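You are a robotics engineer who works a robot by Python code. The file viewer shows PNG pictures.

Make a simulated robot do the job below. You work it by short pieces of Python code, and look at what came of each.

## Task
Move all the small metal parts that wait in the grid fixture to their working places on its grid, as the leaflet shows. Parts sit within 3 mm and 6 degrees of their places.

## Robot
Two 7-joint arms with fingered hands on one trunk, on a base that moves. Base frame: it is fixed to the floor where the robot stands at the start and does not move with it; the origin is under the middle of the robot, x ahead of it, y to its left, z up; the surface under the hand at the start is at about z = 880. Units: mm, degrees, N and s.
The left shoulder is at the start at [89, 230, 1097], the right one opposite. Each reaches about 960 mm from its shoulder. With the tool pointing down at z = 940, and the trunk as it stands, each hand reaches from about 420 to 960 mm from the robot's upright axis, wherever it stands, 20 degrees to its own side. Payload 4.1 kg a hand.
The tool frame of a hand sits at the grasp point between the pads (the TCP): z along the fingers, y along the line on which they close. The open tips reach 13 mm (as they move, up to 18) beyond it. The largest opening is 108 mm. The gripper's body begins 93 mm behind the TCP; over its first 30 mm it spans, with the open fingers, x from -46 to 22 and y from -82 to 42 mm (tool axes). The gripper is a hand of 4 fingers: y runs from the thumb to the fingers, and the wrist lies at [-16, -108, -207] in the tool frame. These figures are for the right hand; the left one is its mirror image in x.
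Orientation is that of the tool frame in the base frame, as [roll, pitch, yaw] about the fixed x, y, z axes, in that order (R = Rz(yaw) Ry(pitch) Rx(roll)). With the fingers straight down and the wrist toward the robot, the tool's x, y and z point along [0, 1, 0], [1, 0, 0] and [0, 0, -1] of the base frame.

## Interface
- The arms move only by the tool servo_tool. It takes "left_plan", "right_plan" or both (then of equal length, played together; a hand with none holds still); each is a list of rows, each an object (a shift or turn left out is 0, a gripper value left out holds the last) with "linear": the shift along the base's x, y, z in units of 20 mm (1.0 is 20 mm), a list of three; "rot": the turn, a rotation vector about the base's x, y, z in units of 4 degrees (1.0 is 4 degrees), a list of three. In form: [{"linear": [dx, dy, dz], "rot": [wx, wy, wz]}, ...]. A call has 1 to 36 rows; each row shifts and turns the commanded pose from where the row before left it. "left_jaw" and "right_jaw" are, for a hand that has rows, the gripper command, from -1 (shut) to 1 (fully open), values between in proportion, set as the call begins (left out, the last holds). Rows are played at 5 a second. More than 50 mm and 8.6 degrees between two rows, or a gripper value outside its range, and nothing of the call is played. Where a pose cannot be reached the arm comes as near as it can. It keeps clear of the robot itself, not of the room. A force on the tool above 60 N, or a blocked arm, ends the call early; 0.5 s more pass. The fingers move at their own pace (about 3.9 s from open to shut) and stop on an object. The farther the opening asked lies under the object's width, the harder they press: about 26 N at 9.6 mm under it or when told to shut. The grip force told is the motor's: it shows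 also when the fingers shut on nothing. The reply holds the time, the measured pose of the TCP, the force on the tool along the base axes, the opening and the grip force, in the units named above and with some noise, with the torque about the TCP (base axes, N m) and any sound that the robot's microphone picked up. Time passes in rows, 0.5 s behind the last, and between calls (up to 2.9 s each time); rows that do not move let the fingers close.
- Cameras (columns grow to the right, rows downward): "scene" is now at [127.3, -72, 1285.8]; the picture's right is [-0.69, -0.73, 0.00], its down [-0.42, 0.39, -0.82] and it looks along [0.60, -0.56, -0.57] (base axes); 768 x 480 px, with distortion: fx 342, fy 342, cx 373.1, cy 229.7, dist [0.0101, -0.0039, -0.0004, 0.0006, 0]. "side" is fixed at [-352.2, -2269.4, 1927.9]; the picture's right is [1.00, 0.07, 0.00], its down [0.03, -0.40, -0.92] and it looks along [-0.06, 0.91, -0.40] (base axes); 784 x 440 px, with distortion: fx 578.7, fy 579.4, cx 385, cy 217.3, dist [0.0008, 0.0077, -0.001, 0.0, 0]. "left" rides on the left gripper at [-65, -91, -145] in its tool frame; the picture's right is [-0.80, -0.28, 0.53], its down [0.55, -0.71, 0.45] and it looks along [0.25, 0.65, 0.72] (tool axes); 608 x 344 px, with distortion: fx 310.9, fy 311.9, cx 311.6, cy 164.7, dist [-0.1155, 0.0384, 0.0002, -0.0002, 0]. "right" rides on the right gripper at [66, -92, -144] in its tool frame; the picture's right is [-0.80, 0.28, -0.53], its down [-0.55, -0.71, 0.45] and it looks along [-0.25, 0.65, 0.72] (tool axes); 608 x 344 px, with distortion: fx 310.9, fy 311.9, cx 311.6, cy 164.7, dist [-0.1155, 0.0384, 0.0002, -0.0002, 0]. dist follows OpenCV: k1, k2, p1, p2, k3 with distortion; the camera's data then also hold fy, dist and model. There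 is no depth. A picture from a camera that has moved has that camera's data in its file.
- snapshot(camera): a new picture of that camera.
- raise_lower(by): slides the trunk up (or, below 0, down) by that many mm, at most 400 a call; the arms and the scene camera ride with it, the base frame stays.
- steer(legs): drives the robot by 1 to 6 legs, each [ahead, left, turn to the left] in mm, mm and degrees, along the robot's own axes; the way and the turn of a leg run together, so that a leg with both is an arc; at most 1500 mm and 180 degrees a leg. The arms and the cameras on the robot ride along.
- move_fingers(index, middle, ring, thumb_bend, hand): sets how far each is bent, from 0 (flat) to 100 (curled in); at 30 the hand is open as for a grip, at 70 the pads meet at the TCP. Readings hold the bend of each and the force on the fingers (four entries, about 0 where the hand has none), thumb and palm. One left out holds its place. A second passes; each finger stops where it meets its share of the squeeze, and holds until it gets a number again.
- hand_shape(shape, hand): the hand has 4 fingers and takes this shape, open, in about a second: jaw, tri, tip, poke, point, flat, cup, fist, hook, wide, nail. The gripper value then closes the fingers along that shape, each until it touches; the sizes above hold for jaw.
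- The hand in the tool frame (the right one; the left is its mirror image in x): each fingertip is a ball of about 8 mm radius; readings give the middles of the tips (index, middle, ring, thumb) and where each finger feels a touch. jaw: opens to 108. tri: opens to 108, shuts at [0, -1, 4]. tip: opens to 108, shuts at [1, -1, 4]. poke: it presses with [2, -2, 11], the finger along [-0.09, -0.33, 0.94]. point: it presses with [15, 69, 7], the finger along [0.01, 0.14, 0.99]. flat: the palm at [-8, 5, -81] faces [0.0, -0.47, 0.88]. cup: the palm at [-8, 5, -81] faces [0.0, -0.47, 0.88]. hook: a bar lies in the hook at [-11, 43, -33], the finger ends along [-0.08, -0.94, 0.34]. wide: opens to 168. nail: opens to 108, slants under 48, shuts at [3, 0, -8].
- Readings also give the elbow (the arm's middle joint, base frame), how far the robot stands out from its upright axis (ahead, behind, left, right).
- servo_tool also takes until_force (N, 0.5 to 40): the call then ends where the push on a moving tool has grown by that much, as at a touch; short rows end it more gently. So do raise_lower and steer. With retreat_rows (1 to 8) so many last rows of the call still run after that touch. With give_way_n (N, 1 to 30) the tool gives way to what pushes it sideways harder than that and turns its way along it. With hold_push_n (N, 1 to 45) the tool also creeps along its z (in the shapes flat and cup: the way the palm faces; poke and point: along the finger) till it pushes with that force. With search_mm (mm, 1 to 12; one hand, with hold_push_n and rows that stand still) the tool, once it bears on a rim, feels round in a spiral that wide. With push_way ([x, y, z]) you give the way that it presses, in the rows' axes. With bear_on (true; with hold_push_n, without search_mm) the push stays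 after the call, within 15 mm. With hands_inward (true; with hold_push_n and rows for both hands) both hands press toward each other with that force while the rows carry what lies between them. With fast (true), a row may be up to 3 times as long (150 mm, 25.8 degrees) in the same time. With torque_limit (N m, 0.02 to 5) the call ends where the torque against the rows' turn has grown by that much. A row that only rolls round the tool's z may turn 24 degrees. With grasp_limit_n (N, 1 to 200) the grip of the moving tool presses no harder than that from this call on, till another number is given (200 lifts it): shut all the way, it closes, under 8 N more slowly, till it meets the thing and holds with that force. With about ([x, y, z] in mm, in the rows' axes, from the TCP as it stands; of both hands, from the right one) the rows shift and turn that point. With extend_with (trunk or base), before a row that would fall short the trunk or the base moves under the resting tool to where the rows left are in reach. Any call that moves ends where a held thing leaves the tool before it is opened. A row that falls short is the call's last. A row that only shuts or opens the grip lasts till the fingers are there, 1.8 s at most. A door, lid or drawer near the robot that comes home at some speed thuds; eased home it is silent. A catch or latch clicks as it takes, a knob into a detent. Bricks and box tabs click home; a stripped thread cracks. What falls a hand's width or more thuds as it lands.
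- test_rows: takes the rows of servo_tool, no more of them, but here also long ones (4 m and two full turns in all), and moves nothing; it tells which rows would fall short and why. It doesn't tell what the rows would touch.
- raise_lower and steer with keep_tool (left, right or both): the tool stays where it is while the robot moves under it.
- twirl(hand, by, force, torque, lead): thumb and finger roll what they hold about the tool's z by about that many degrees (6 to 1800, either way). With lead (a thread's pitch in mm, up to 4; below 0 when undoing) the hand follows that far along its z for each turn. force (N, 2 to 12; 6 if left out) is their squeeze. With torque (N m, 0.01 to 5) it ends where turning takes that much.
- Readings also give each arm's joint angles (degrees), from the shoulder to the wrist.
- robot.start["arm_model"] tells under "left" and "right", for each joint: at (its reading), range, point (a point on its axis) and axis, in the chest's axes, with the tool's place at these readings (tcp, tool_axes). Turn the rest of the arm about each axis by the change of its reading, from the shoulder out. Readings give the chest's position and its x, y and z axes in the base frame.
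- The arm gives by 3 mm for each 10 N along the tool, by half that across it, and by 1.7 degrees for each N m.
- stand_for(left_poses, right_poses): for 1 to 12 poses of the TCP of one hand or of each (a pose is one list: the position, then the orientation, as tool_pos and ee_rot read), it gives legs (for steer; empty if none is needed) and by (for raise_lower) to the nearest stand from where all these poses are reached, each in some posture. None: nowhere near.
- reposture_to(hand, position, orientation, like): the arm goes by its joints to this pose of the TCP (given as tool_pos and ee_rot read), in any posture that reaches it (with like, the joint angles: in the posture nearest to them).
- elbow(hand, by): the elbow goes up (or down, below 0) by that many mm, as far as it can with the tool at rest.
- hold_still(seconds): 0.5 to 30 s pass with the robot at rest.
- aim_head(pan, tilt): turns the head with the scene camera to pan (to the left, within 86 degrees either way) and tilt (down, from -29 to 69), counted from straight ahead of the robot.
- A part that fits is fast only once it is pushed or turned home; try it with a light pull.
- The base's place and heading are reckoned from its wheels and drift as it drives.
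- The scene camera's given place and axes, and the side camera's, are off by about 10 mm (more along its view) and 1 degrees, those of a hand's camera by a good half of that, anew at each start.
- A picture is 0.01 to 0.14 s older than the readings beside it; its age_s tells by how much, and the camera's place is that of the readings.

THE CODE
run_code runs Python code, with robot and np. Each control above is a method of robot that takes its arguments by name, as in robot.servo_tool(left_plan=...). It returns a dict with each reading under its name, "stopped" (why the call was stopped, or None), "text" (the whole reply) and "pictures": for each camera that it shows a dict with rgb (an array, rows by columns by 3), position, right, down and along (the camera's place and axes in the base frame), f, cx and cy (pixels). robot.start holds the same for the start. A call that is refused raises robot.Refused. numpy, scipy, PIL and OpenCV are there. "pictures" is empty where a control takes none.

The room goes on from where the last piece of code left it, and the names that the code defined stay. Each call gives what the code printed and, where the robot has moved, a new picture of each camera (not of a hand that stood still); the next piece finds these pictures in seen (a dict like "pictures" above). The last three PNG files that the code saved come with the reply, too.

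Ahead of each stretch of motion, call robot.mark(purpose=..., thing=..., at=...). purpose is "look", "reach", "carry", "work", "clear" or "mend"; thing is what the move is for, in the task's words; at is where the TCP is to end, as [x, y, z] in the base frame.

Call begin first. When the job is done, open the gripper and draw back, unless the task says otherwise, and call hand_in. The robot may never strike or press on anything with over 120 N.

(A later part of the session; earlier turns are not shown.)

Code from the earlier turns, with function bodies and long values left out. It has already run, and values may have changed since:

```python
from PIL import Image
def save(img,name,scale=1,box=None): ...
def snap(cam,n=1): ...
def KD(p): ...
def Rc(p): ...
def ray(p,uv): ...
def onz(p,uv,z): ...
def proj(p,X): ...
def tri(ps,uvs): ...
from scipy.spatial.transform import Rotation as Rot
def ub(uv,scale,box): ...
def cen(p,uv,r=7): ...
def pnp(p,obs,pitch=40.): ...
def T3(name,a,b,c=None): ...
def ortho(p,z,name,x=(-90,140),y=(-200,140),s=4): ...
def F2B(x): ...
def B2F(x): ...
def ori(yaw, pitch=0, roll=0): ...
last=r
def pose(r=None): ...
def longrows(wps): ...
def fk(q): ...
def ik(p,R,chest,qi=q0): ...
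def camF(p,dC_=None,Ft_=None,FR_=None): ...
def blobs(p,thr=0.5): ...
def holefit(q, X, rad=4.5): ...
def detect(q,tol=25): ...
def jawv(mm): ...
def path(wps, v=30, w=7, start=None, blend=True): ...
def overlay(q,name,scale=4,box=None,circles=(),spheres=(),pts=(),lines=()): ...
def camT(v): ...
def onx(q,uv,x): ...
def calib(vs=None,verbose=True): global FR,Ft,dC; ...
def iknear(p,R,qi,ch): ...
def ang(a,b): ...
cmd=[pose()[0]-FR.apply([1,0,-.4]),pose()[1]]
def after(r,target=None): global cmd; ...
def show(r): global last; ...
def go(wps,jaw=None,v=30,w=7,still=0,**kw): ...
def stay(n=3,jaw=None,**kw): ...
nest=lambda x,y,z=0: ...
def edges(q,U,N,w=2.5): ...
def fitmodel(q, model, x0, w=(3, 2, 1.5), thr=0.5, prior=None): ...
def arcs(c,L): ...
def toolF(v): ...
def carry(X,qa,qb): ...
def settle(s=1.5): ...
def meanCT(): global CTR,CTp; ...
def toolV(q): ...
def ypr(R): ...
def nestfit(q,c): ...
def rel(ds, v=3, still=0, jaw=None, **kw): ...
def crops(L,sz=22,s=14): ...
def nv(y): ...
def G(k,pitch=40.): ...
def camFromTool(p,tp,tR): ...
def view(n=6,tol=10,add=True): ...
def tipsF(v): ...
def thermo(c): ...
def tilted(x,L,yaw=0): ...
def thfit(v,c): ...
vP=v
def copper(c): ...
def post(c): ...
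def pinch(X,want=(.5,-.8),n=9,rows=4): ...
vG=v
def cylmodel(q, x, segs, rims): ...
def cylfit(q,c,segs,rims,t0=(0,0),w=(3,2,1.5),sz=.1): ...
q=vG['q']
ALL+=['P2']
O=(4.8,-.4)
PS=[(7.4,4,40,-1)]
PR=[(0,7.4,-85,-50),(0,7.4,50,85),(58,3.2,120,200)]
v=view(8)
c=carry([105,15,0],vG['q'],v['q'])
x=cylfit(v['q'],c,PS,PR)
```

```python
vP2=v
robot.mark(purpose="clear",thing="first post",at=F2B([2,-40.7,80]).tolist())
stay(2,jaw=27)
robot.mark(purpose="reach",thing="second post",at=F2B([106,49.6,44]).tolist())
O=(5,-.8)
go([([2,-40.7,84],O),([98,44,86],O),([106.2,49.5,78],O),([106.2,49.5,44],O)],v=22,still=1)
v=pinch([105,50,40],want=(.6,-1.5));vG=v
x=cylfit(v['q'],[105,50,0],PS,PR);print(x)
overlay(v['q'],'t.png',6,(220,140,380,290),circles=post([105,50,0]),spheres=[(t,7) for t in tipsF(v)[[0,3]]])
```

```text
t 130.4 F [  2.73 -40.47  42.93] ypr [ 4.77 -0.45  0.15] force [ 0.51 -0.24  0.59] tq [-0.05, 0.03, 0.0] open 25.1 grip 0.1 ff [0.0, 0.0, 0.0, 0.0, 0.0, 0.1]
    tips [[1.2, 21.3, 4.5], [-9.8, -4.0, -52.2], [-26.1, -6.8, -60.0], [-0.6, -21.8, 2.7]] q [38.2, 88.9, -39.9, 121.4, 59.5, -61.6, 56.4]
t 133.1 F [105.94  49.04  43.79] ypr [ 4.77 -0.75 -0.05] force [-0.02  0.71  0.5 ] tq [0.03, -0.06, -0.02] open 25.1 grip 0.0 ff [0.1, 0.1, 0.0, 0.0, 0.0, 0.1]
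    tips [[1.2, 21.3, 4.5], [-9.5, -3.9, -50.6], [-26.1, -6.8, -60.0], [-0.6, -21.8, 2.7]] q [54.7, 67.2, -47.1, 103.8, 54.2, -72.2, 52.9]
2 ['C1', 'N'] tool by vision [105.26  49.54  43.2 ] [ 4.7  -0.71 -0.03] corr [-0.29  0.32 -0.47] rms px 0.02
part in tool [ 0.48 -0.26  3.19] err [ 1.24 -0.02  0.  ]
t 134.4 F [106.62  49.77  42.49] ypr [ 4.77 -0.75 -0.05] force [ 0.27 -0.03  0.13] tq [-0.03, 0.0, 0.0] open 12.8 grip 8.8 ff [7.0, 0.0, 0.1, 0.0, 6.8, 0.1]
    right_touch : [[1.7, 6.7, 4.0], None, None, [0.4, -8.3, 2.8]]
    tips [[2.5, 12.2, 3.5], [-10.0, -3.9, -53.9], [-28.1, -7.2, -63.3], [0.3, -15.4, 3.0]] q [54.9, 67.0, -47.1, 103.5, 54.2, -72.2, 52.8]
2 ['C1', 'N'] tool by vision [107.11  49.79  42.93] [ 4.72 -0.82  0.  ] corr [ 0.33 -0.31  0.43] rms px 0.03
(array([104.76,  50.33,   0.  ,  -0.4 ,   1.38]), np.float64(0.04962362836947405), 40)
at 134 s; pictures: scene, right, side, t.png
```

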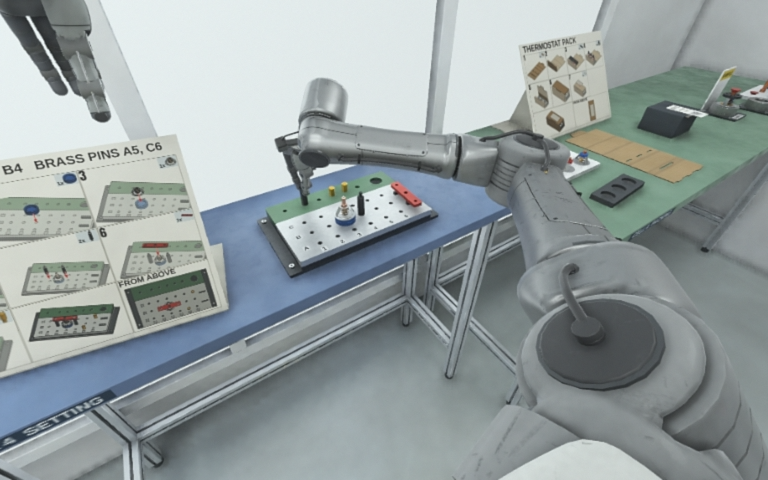

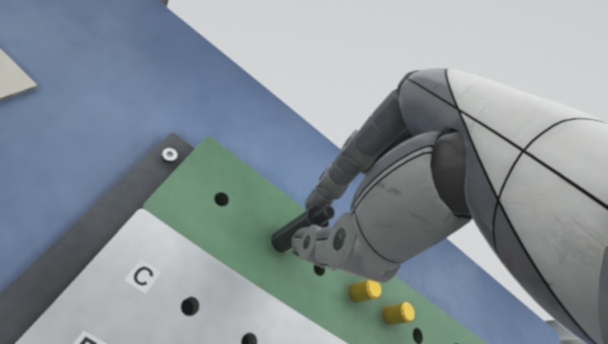

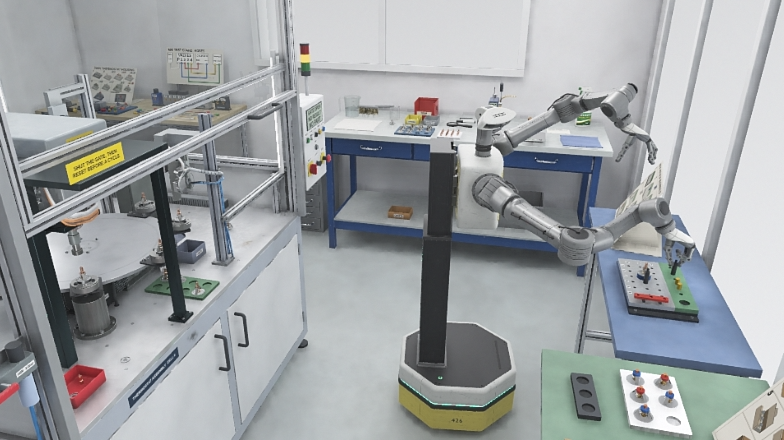

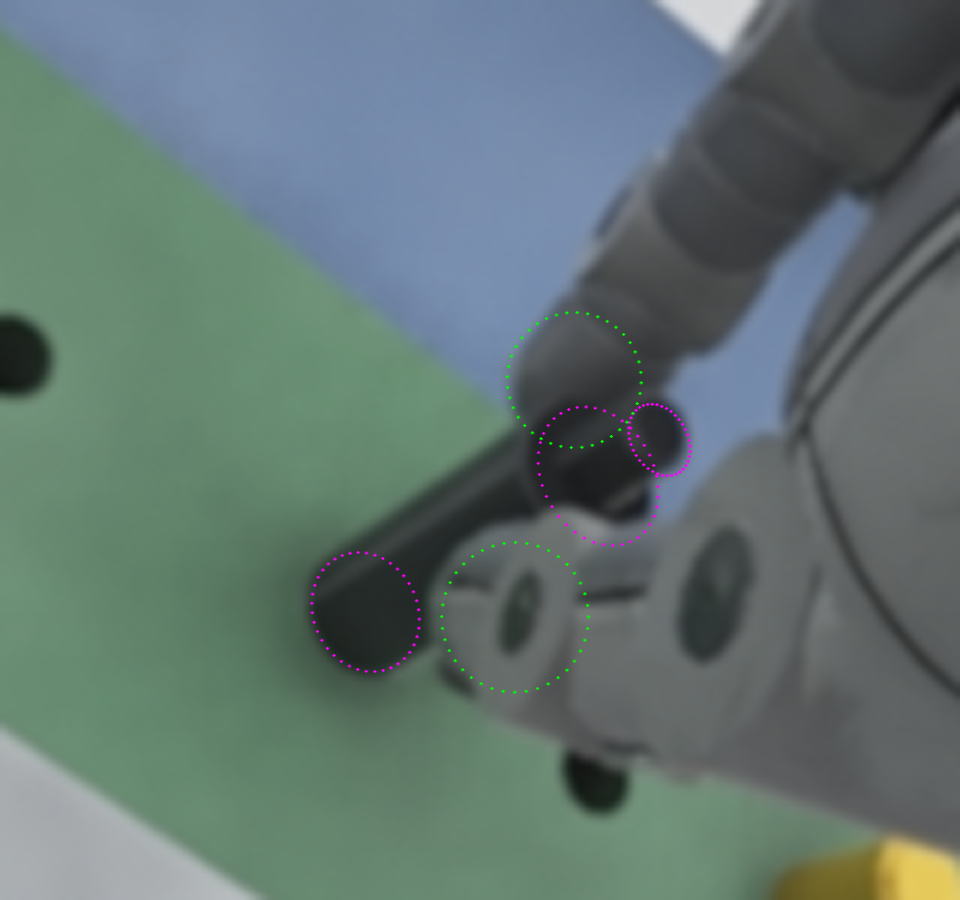

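```python
robot.mark(purpose="carry",thing="second post to B2",at=F2B([2,39.5,43]).tolist())
r=rel([[0,0,18]],v=4,until_force=6)
assert not r['stopped']
O=(4.8,-1.5)
go([([102,49,72],O),([20,43,74],O),([1.6,39.5,72],O),([1.6,39.5,58.5],O)],v=18,still=1)
hidden={'B3','B4','B2'};ALL+=['P1']
v=view(8);c=carry([105,50,0],vG['q'],v['q']);print('base',c)
x=cylfit(v['q'],c,PS,PR);print(x)
overlay(v['q'],'t.png',8,(240,170,360,290),circles=[(x[0][:3]-[0,0,12],4,(255,255,0)),((0,40,0),4.5,(0,255,0))],pts=cylmodel(v['q'],x[0],PS,PR)[0])
```

```text
t 136.1 F [106.85  47.96  61.89] ypr [ 4.77 -0.75 -0.05] force [ 0.71  0.02 -0.  ] tq [0.05, -0.02, 0.03] open 10.6 grip 8.6 ff [8.0, 0.2, 0.0, 0.0, 7.9, 0.0]
    right_touch : [[-0.1, 6.4, 3.0], None, None, [0.0, -8.8, 2.6]]
    tips [[1.7, 12.5, 4.7], [-8.6, -3.1, -62.8], [-26.6, -4.6, -71.4], [0.3, -15.4, 3.0]] q [57.4, 68.2, -47.9, 103.6, 56.5, -72.9, 52.6]
t 138.6 F [ 1.53 41.39 58.2 ] ypr [ 5.17 -1.55  0.15] force [-0.45  0.23 -1.5 ] tq [0.02, -0.03, 0.02] open 10.9 grip 9.2 ff [7.8, 0.0, 0.1, 0.0, 7.8, 0.0]
    right_touch : [[0.0, 7.4, 3.7], None, None, [-0.3, -8.9, 3.5]]
    tips [[1.7, 12.5, 4.7], [-8.6, -3.1, -62.8], [-26.6, -4.6, -71.4], [0.3, -15.4, 3.0]] q [46.7, 79.9, -42.8, 125.7, 54.6, -73.3, 63.9]
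9 ['A1', 'A2', 'A3', 'B1', 'B5', 'C1', 'C6', 'N', 'P1'] tool by vision [ 2.   40.71 58.21] [ 5.15 -1.67  0.15] corr [ 0.4  -0.44  0.06] rms px 0.06
base [ 0.51 41.07 15.26]
(array([ 0.39, 40.97, 15.27, -0.4 , -0.08]), np.float64(0.06964030752879077), 40)
at 139 s; pictures: scene, right, side, t.png
```

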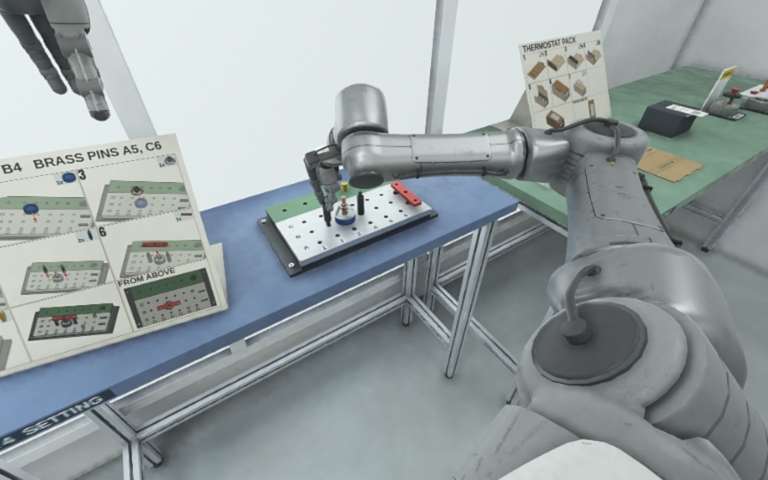

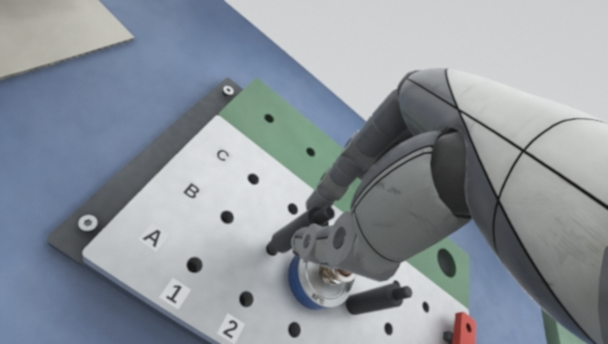

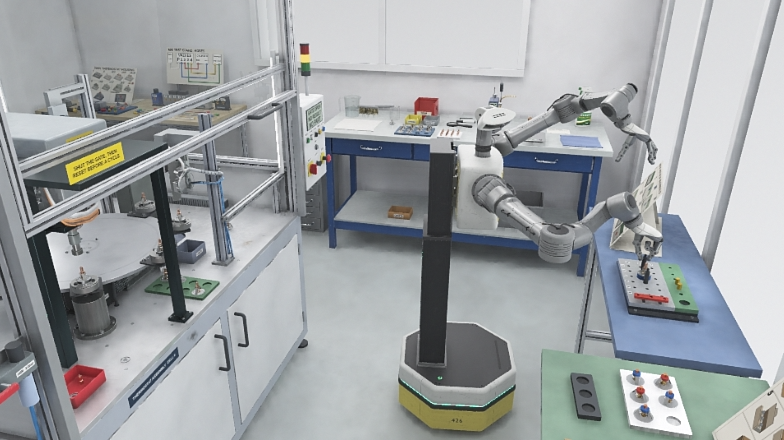

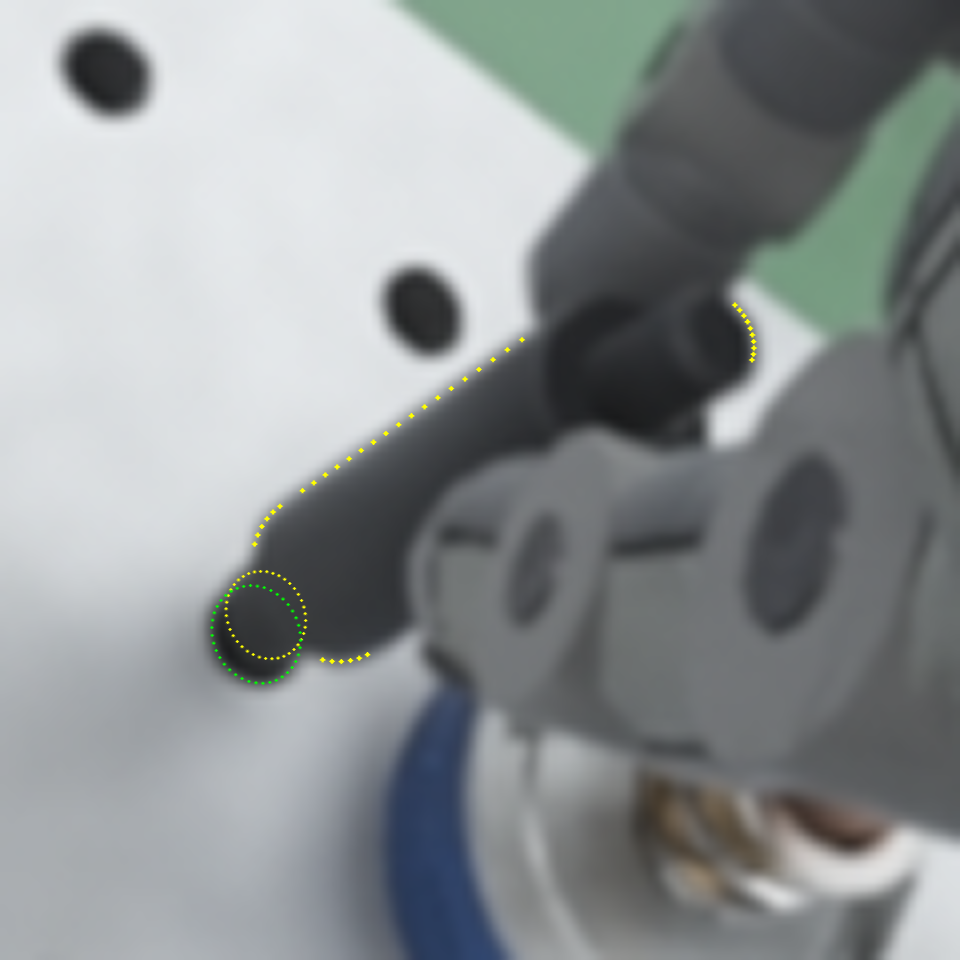

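```python
rel([[-.45,-.85,-1.5],[0,0,-16.5]],v=2,until_force=4)
v=view(8);c=carry([105,50,0],vG['q'],v['q']);print('base',c)
x=cylfit(v['q'],c,PS,PR);print(x)
overlay(v['q'],'t.png',8,(240,170,360,290),circles=[((0,40,0),7.4,(0,255,0))],pts=cylmodel(v['q'],x[0],PS,PR)[0])
```

```text
t 141.3 F [-0.43 39.14 43.1 ] ypr [ 5.17 -1.65  0.15] force [0.54 1.   1.9 ] tq [0.0, -0.02, -0.03] open 13.2 grip 9.2 ff [8.7, 0.0, 0.0, 0.0, 8.2, 0.0]
    right_touch : [[1.8, 5.8, 4.0], None, None, [-0.1, -8.7, 3.2]]
    tips [[0.8, 11.1, 3.5], [-8.6, -3.1, -62.8], [-26.6, -4.6, -71.4], [0.3, -15.4, 3.0]] q [44.8, 79.4, -43.3, 125.6, 52.4, -72.1, 64.4]
9 ['A1', 'A2', 'A3', 'B1', 'B5', 'C1', 'C6', 'N', 'P1'] tool by vision [ 1.34 39.83 42.6 ] [ 5.14 -1.73  0.14] corr [ 0.77  0.52 -0.65] rms px 0.06
base [-0.11 40.19 -0.36]
(array([ 0.13, 40.02, -0.35, -0.16,  0.12]), np.float64(0.06958474087873036), 40)
at 141 s; pictures: scene, right, side, t.png
```

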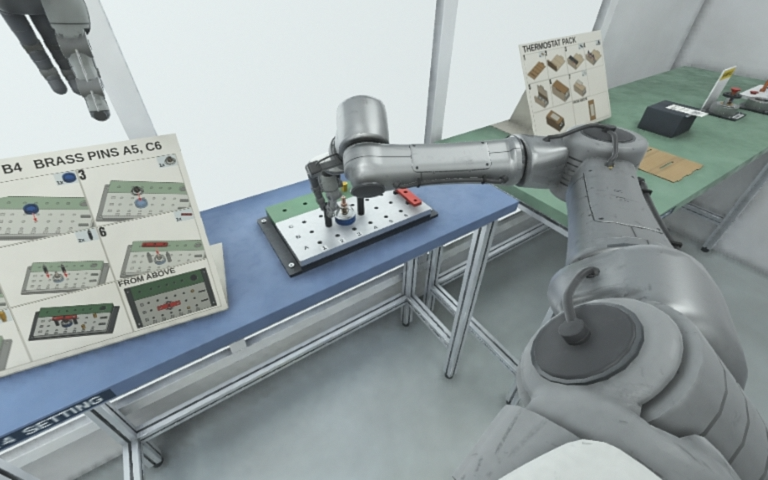

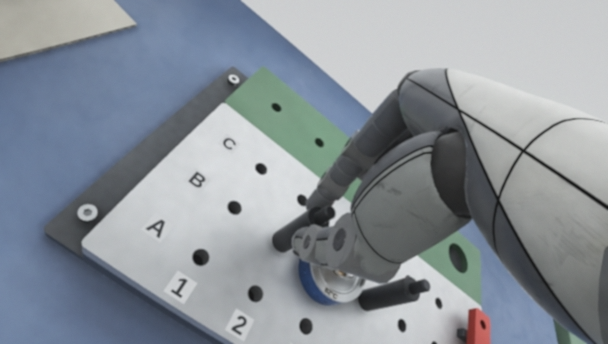

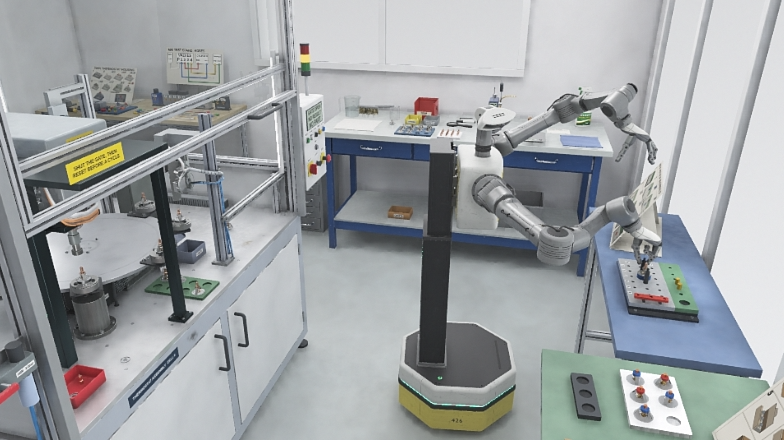

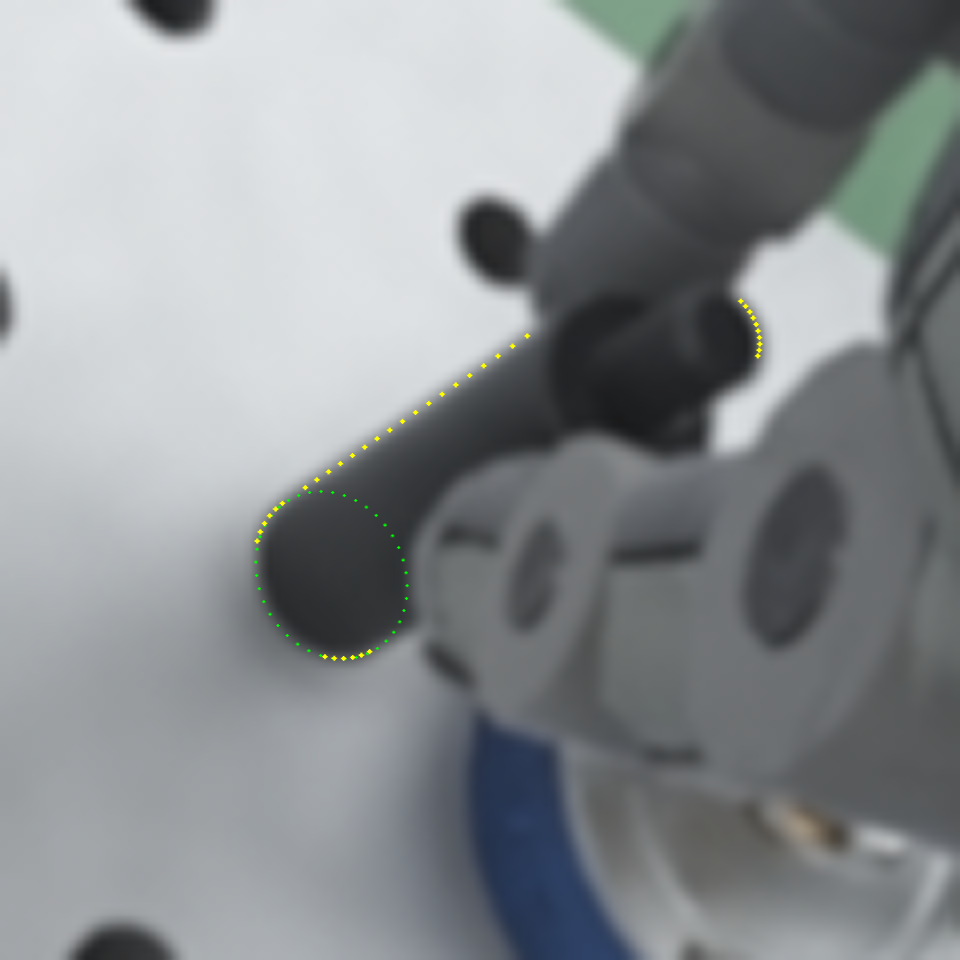

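```python
robot.mark(purpose="clear",thing="second post",at=F2B([1,40,82]).tolist())
stay(2,jaw=28)
robot.mark(purpose="reach",thing="red strap",at=F2B([0,-161,14]).tolist())
go([([1,39.8,86],(5,-1.5)),([0,-105,86],(55,-2))],v=24,w=7.5,jaw=60)
show(robot.hand_shape(shape='tri',hand='right'))
v=view(8);vA=v
def cufit(q,c0=(1,.6)):
    return fitmodel(q,lambda x:arcs([x[0],x[1],55.7],[(0,x[2],0,352)]),[c0[0],c0[1],4.4],w=(2,1.5,1))
ims=[]
for vv in (vP,vP2,vA):
    u=proj(vv['q'],[0,0,45])[0].astype(int)
    ims.append(overlay(vv['q'],None,8,(u[0]-30,u[1]-30,u[0]+30,u[1]+30),circles=copper([0,0,36.2])+[((0,0,36.2),10.45)]));print(u)
Image.fromarray(np.hstack(ims)).save('t2.png')
overlay(v['q'],'t.png',3,(80,0,440,344),circles=post([0,40,0])+post([0,-40,0]))
```

```text
t 143.2 F [ 1.44 40.08 41.39] ypr [ 5.17 -1.55  0.15] force [0.34 0.12 0.55] tq [0.02, -0.01, 0.01] open 29.6 grip 0.1 ff [0.0, 0.0, 0.0, 0.0, 0.0, 0.0]
    tips [[0.3, 22.0, 4.2], [-8.2, -5.5, -52.9], [-27.2, -8.3, -59.3], [-1.3, -23.0, 2.9]] q [44.8, 79.4, -43.3, 125.6, 52.4, -72.1, 64.5]
t 145.7 F [  -1.6  -104.68   85.18] ypr [54.87 -2.2   0.07] force [ 0.11  0.53 -0.2 ] tq [-0.02, 0.01, 0.02] open 60.0 grip 0.0 ff [0.0, 0.0, 0.0, 0.1, 0.0, 0.0]
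    tips [[-0.4, 37.7, 4.0], [-8.7, -3.8, -50.4], [-27.2, -8.3, -59.3], [-3.7, -38.3, 3.3]] q [39.8, 92.5, -30.6, 97.7, 115.8, -61.7, -31.4]
t 146.6 F [  -1.48 -104.76   84.98] ypr [54.77 -2.2  -0.03] force [-0.07 -0.21 -0.9 ] tq [-0.01, -0.05, 0.0] open 102.1 grip 0.0 ff [0.1, 0.0, 0.1, 0.0, 0.1, 0.0]
    tips [[8.8, 61.5, 3.6], [-9.7, 56.6, 5.1], [-27.2, -8.3, -59.3], [-5.6, -60.5, 2.0]] q [39.9, 92.4, -30.7, 97.7, 115.6, -61.7, -31.2]
14 ['A1', 'A2', 'A3', 'A4', 'A5', 'A6', 'B1', 'B5', 'B6', 'C4', 'C5', 'C6', 'N', 'P1'] tool by vision [   0.3 -104.6   84.3] [54.72 -2.2  -0.08] corr [ 0.64  0.28 -0.54] rms px 0.04
[258 276]
[260 179]
[257 113]
at 147 s; pictures: scene, right, side, t2.png, t.png
```

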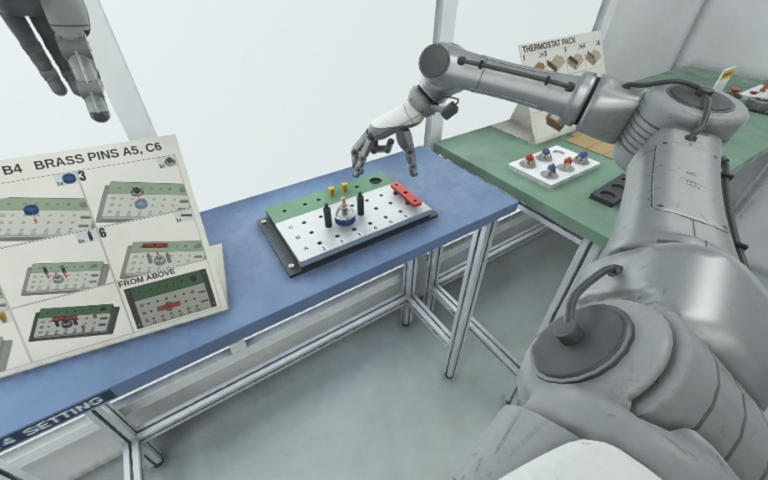

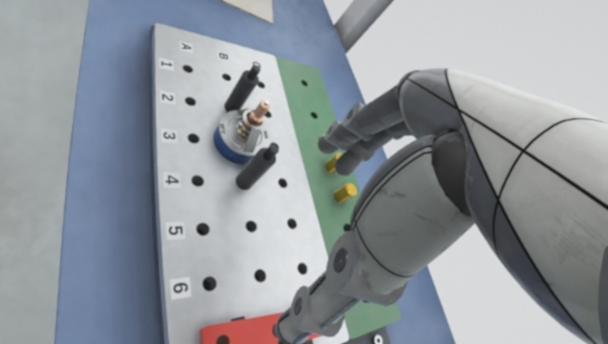

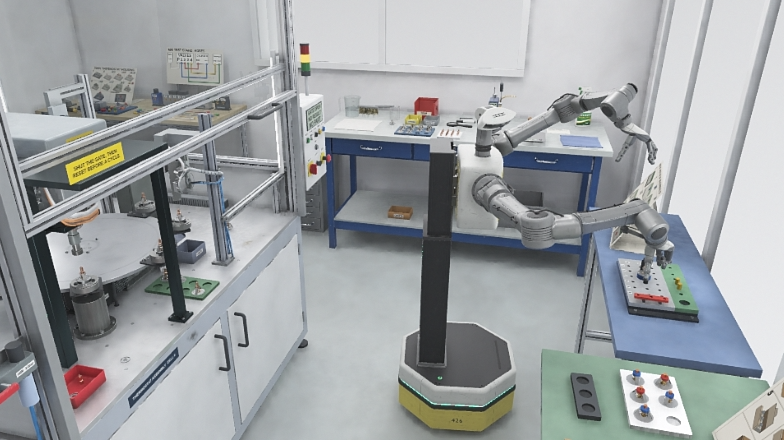

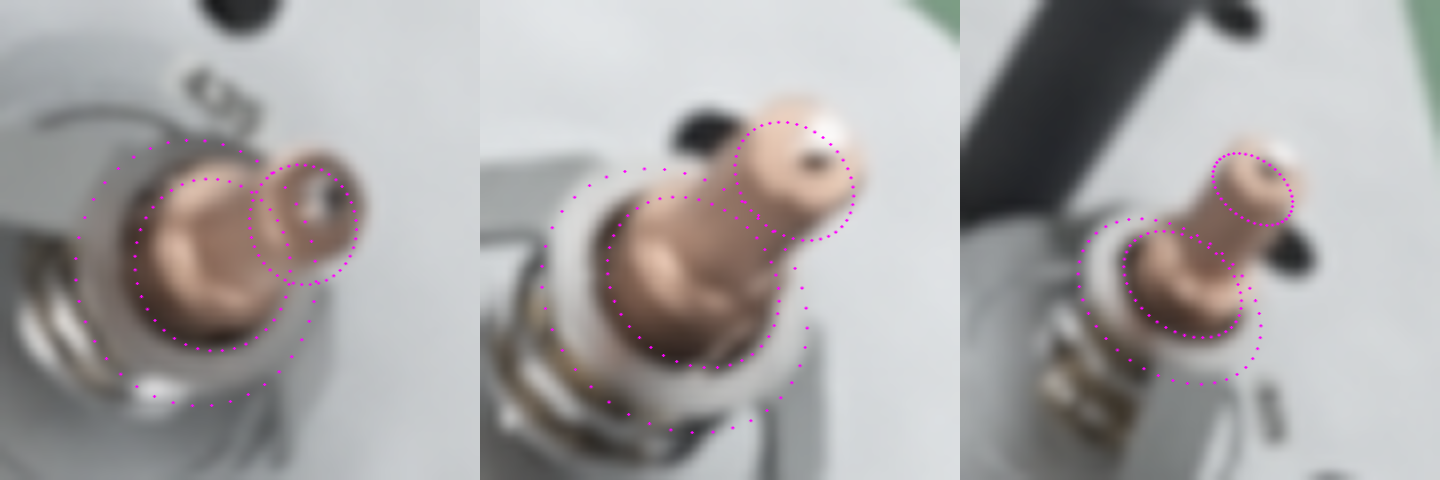

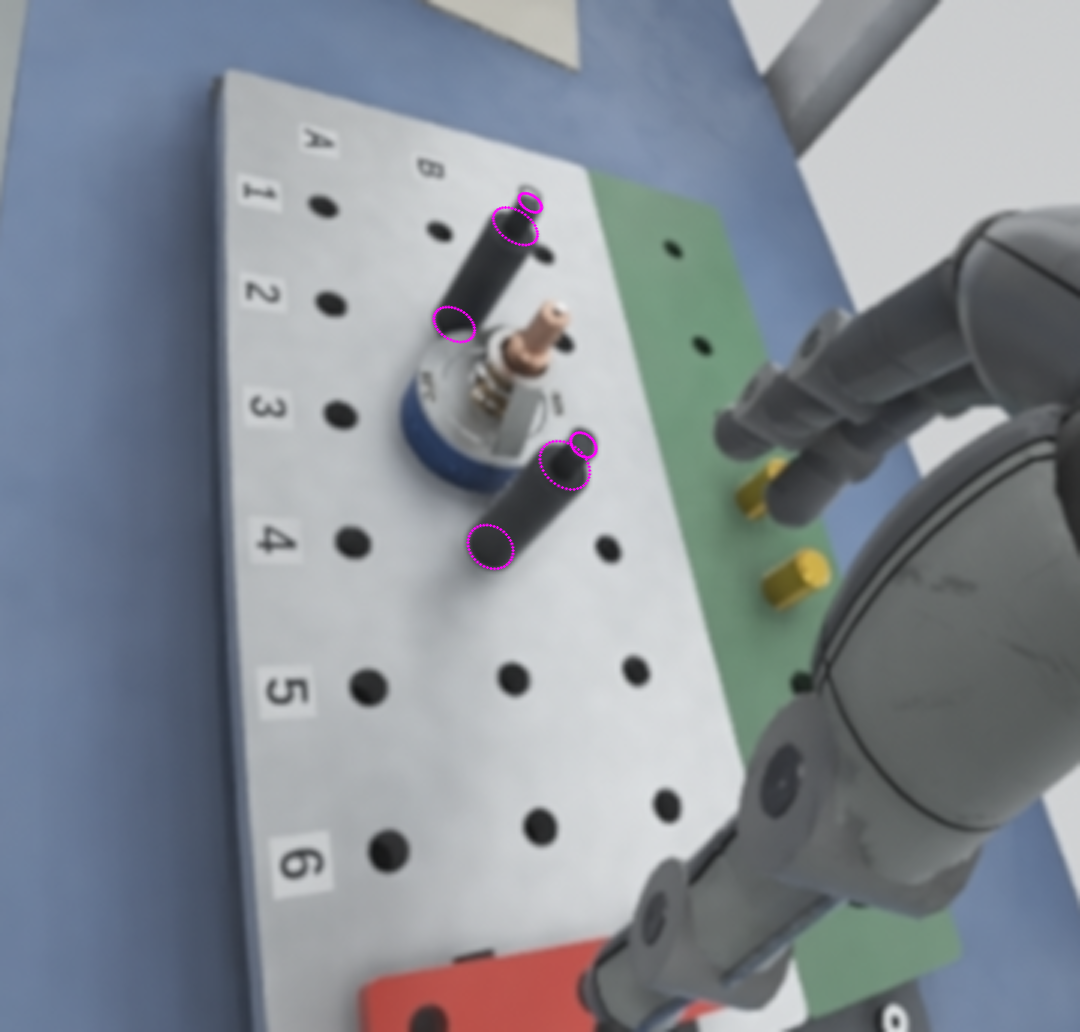

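```python
go([([0,-150,70],(80,-2.3)),([0,-161,38],(86,-2.3))],v=12,w=5,jaw=34,still=3)
v=view(8);vB2=v
for vv in (vA,vB2):
    for c in ([0,40,0],[0,-40,0]):
        print(c,cylfit(vv['q'],c,[(7.4,10,42,-1),(7.4,10,42,1)],[(58,3.2,100,260)],sz=.01))
print(tri([vP['q'],vP2['q'],vA['q']],[ub((312,208),8,(228,246)),ub((804-480,162),8,(230,149)),ub((1262-960,178),8,(227,83))]))
ims=[]
for vv in (vA,vB2):
    u=proj(vv['q'],[0,10,35])[0].astype(int);u[1]=max(u[1],50)
    ims.append(overlay(vv['q'],None,8,(u[0]-40,u[1]-50,u[0]+40,u[1]+70),circles=[((0,y,58),3.2) for y in (-40,40)]+[((0,y,z),7.4) for y in (-40,40) for z in (0,47)]))
Image.fromarray(np.hstack(ims)).save('t2.png')
ortho(v['q'],15.3,'o1.png',x=(-70,60),y=(-200,-120),s=7)
```

```text
t 149.3 F [   1.71 -160.08   36.83] ypr [85.76 -2.34  0.26] force [0.34 0.04 0.06] tq [-0.01, 0.01, -0.03] open 35.3 grip 0.0 ff [0.0, 0.0, 0.0, 0.0, 0.0, 0.1]
    tips [[9.1, 25.6, 4.2], [-9.0, 25.0, 3.4], [-27.1, -7.5, -58.9], [-2.9, -25.4, 2.3]] q [45.8, 80.2, -30.6, 71.6, 121.6, -90.4, -72.5]
7 ['A1', 'A2', 'A3', 'A4', 'A5', 'A6', 'C1'] tool by vision [   1.94 -160.2    37.57] [85.79 -2.3   0.26] corr [ 0.09 -0.11  0.24] rms px 0.06
[0, 40, 0] (array([ 0.18, 40.14, -0.  ,  1.05, -0.47]), np.float64(0.04192306990828231), 51)
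[0, -40, 0] (array([  2.57, -38.65,   0.  ,  -0.16,  -1.9 ]), np.float64(0.14689006926758646), 49)
[0, 40, 0] (array([ 9.3 , 84.54, -0.  , 29.87, -5.7 ]), np.float64(0.16837208136892934), 52)
[0, -40, 0] (array([ -0.27, -41.18,   0.  ,  -0.36,   0.25]), np.float64(0.14467186507477325), 51)
(array([ 0.63,  0.38, 57.09]), [array([-0.1,  0.3]), array([-0.1, -0.1]), array([0.2, 0. ])])
at 149 s; pictures: scene, right, side, t2.png, o1.png
```

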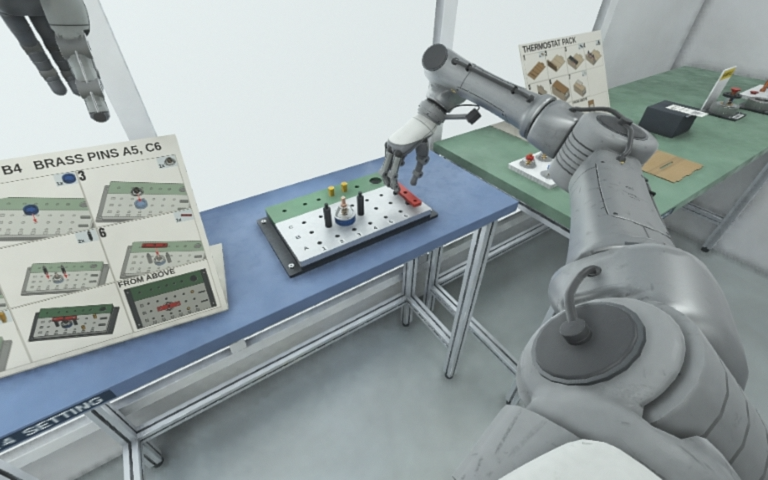

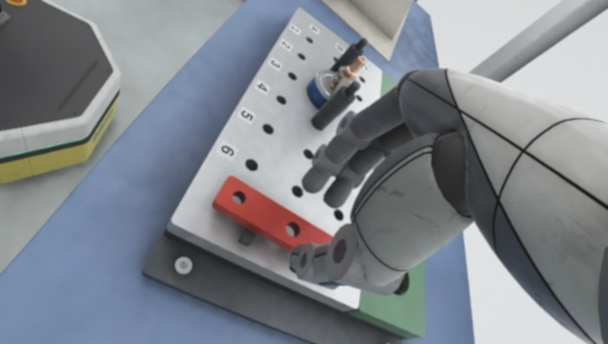

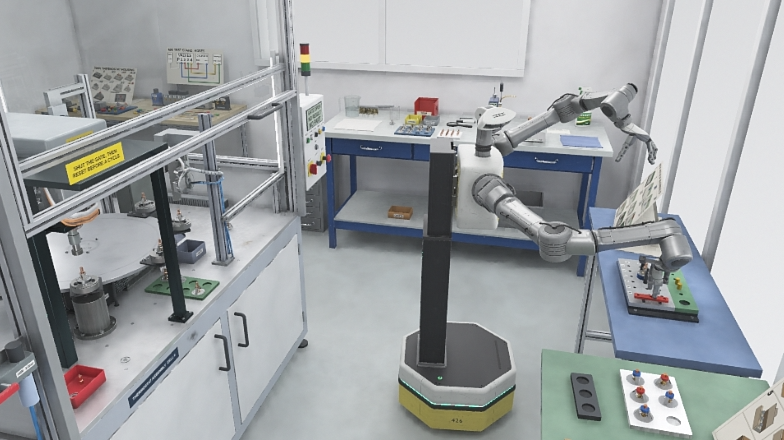

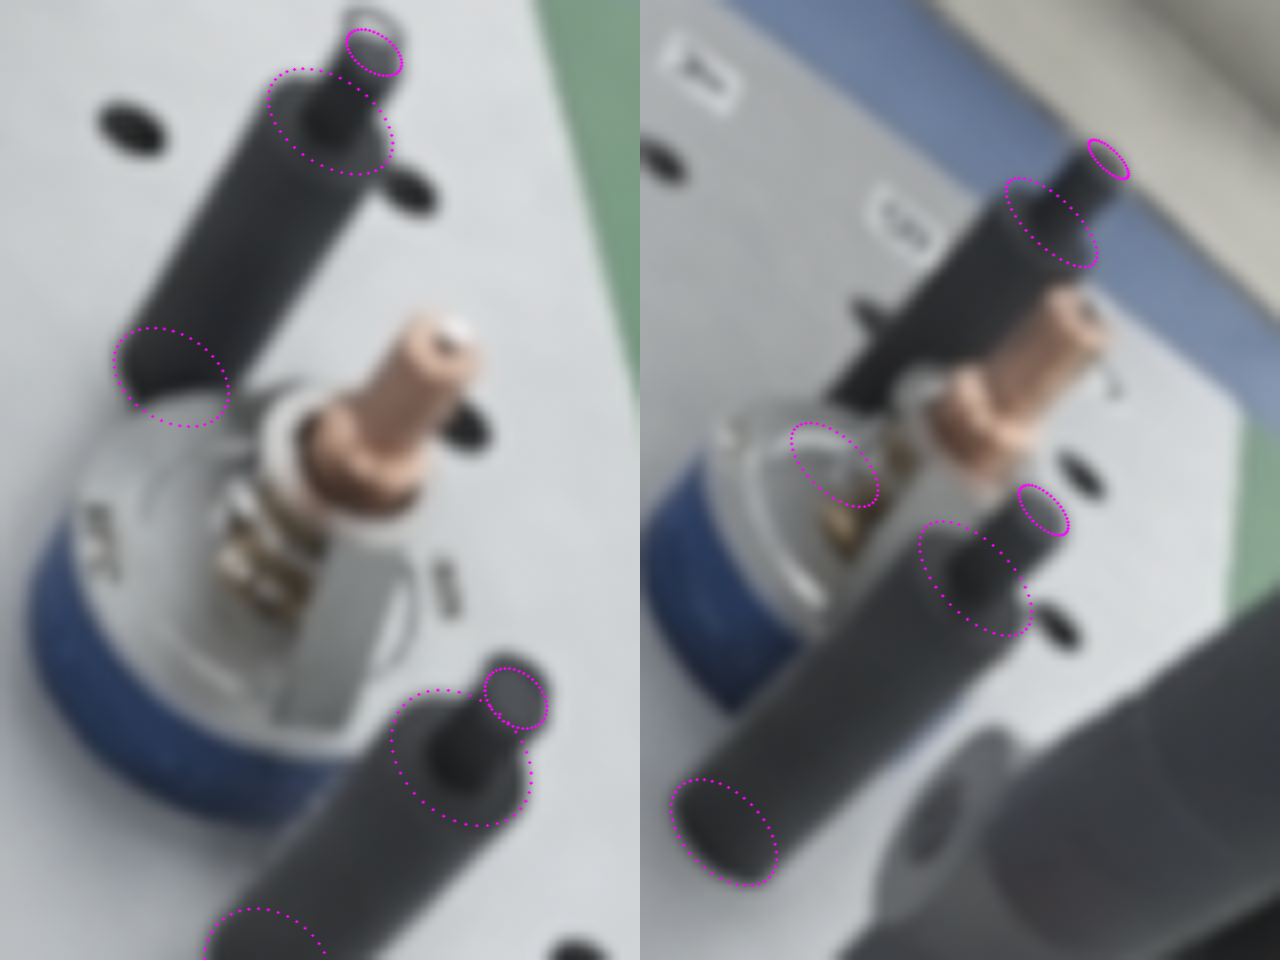

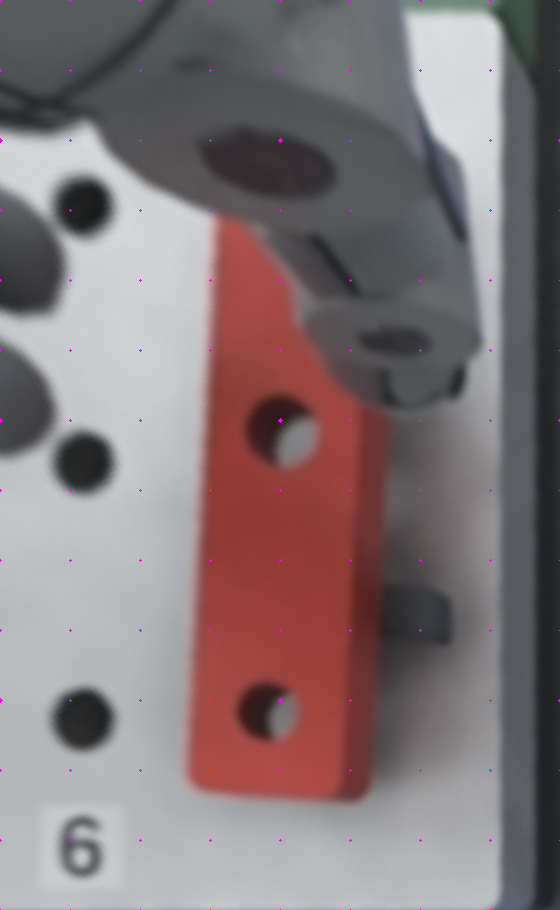

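```python
def strapmodel(x,W=11.,L=52.,r1=4.3,r0=5.3,near=(18,48),far=(22,48),a0=(0,352),bottom=True):
    # x: top centre xyz, yaw, tilt about long axis, tilt about cross axis; local x across (far +), local y along (toward the camera side)
    X=[];X2=[]
    def line(a,b,n):
        P=np.linspace(a,b,n);X.append(P);X2.append(P+(np.array(b)-a)*.003)
    line([W,far[0],0],[W,far[1],0],14);line([-W,near[0],0],[-W,near[1],0],14);line([-7,L,0],[7,L,0],7)
    if bottom: line([-W,32,-8],[-W,near[1],-8],9)
    for c,l in (([0,40,0],(0,r1,0,352)),([0,0,0],(0,r0,*a0))):
        a,b=arcs(c,[l]);X.append(a[::2]);X2.append(b[::2])
    R=Rot.from_euler('ZYX',x[3:6],degrees=True)
    return R.apply(np.vstack(X))+x[:3],R.apply(np.vstack(X2))+x[:3]
f=fitmodel(v['q'],lambda x:strapmodel(np.r_[x[0],x[1],15.3,x[2],0,0],*x[3:],near=(2,48),far=(-20,48)),[-1.5,-160.4,87,11,52,4.3,5.3],w=(2,1.5,1));print(f)
SD=f[0][3:];sc=np.r_[f[0][:2],0];sy=f[0][2]
off=B2F(cmd[0])-v['t'];print(off)
tg=sc+.6*nv(sy)+off
go([(tg+[0,0,28],(sy,-2.4)),(tg+[0,0,14.6],(sy,-2.4))],v=5,until_force=3)
v=view(4);print('strap in tool',v['R'].inv().apply(sc+[0,0,11.3]-v['t']));print(tipsF(v))
```

```text
(array([  -1.62, -160.29,   87.03,   11.02,   52.3 ,    4.19,    5.11]), np.float64(0.09763654712358347), 88)
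[-1.25 -0.43 -0.04]
t 150.9 F [  -2.34 -160.25   14.74] ypr [86.97 -2.54  0.06] force [-0.06 -0.82  0.6 ] tq [0.03, 0.0, 0.02] open 35.3 grip 0.0 ff [0.0, 0.0, 0.0, 0.0, 0.0, 0.1]
    tips [[9.1, 25.6, 4.2], [-9.0, 25.0, 3.4], [-27.1, -7.5, -58.9], [-2.9, -25.4, 2.3]] q [43.3, 79.6, -30.2, 72.0, 121.6, -89.1, -74.9]
6 ['A1', 'A2', 'A3', 'A4', 'A5', 'A6'] tool by vision [  -2.08 -160.56   15.04] [86.92 -2.56  0.09] corr [0.22 0.15 0.33] rms px 0.05
strap in tool [-0.45  0.13  3.75]
[[  -9.78 -134.35   12.  ]
 [   8.26 -135.95   12.75]
 [  24.53 -172.13   73.51]
 [  -0.54 -185.95   11.61]]
at 151 s; pictures: scene, right, side
```

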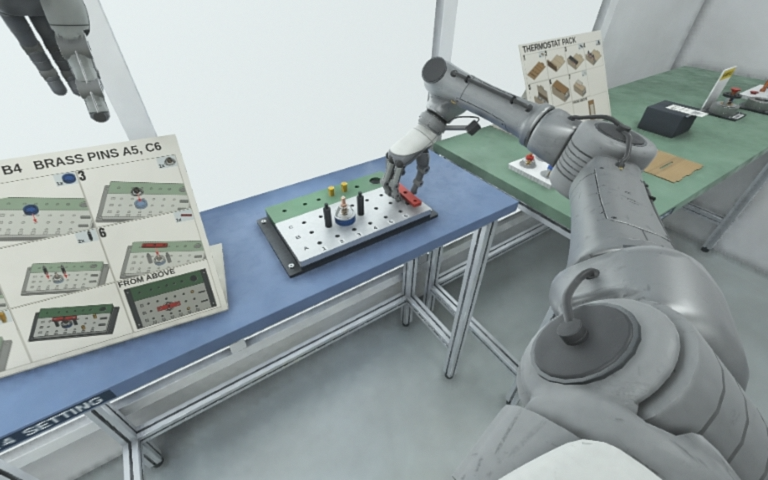

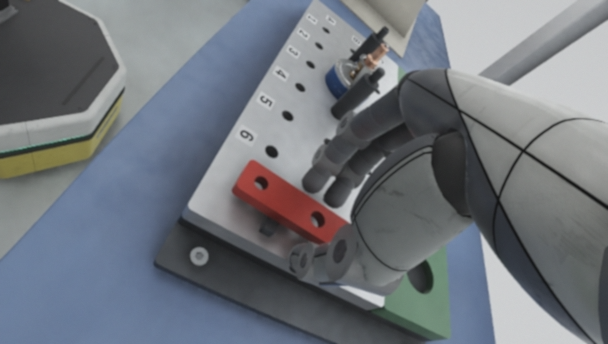

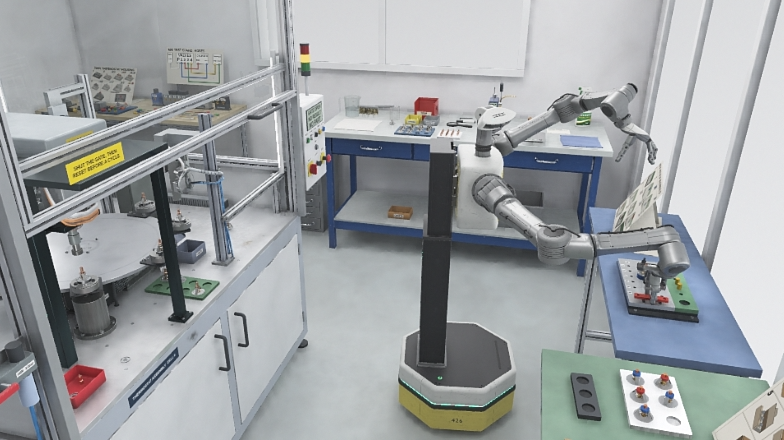

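```python
rel([[0,.5,-.7]],v=2,still=5,jaw=0,grasp_limit_n=8)
v=view(8);vG=v;print(tipsF(v))
def sfit(v,x0,sz=.3,**kw):
    kw.setdefault('a0',(-60,120))
    return fitmodel(v['q'],lambda x:strapmodel(x,*SD,**kw),x0,w=(3,2,1.2),prior=lambda x:[(x[2]-x0[2])*.3/sz,(x[4]-x0[4])/10,(x[5]-x0[5])/10])
fG=sfit(v,np.r_[sc[:2],15.3,sy,0,0],sz=.1);print(fG);xG=fG[0]
overlay(v['q'],'t.png',7,(220,140,360,270),pts=strapmodel(xG,*SD,a0=(-60,120))[0])
def scarry(x,va,vb):
    D=vb['R']*va['R'].inv();return np.r_[carry(x[:3],va['q'],vb['q']),(D*Rot.from_euler('ZYX',x[3:],degrees=True)).as_euler('ZYX',degrees=True)]
assert last['right_gripper_force']>4 and last['right_opening']>15
robot.mark(purpose="carry",thing="red strap onto the posts",at=F2B([0,0,54]).tolist())
rel([[0,0,15]],v=6,still=1)
v=view(8);x0=scarry(xG,vG,v);print(x0);f=sfit(v,x0);print(f)
overlay(v['q'],'t2.png',7,(220,140,360,270),pts=strapmodel(f[0],*SD,a0=(-60,120))[0])
```

```text
t 153.6 F [  -0.8  -159.78   14.14] ypr [86.97 -2.54  0.06] force [-0.09  0.01  0.17] tq [0.02, 0.01, -0.04] open 19.9 grip 8.1 ff [3.1, 3.1, 0.1, 0.0, 6.2, 0.1]
    right_touch : [[9.3, 10.6, 4.2], [-9.9, 10.5, 4.7], None, [-0.7, -12.3, 3.1]]
    tips [[8.3, 15.6, 4.0], [-9.2, 16.5, 3.7], [-27.1, -5.3, -71.0], [0.5, -18.6, 2.2]] q [43.3, 79.4, -30.3, 72.0, 121.5, -89.0, -74.9]
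6 ['A1', 'A2', 'A3', 'A4', 'A5', 'A6'] tool by vision [  -1.63 -159.53   13.76] [86.95 -2.61  0.01] corr [-0.75  0.17  0.09] rms px 0.04
[[  -9.08 -143.35   10.48]
 [   8.44 -143.39   10.82]
 [  25.   -169.5    84.44]
 [  -3.11 -177.96   10.72]]
(array([  -1.77, -159.61,   15.36,   85.39,   -0.13,   -1.7 ]), np.float64(0.06982958497483038), 77)
t 155.1 F [  -0.26 -159.9    29.34] ypr [86.97 -2.54  0.06] force [ 0.08  0.72 -0.1 ] tq [0.01, -0.05, 0.0] open 19.8 grip 8.2 ff [3.1, 3.1, 0.0, 0.0, 6.3, 0.0]
    right_touch : [[9.0, 10.0, 4.3], [-9.4, 10.4, 4.3], None, [-1.2, -11.6, 2.8]]
    tips [[8.3, 15.6, 4.0], [-9.2, 16.5, 3.7], [-27.1, -5.3, -71.0], [-0.8, -18.5, 3.0]] q [44.5, 79.9, -29.8, 71.9, 121.6, -90.3, -73.9]
5 ['A1', 'A2', 'A3', 'A4', 'A5'] tool by vision [  -1.   -159.92   29.18] [86.96 -2.58  0.03] corr [-0.39 -0.26 -0.15] rms px 0.02
[  -1.14 -160.     30.78   85.41   -0.1    -1.69]
(array([  -1.21, -160.14,   30.78,   85.  ,   -0.15,   -2.72]), np.float64(0.09410945244021732), 77)
at 155 s; pictures: scene, right, side, t.png, t2.png
```

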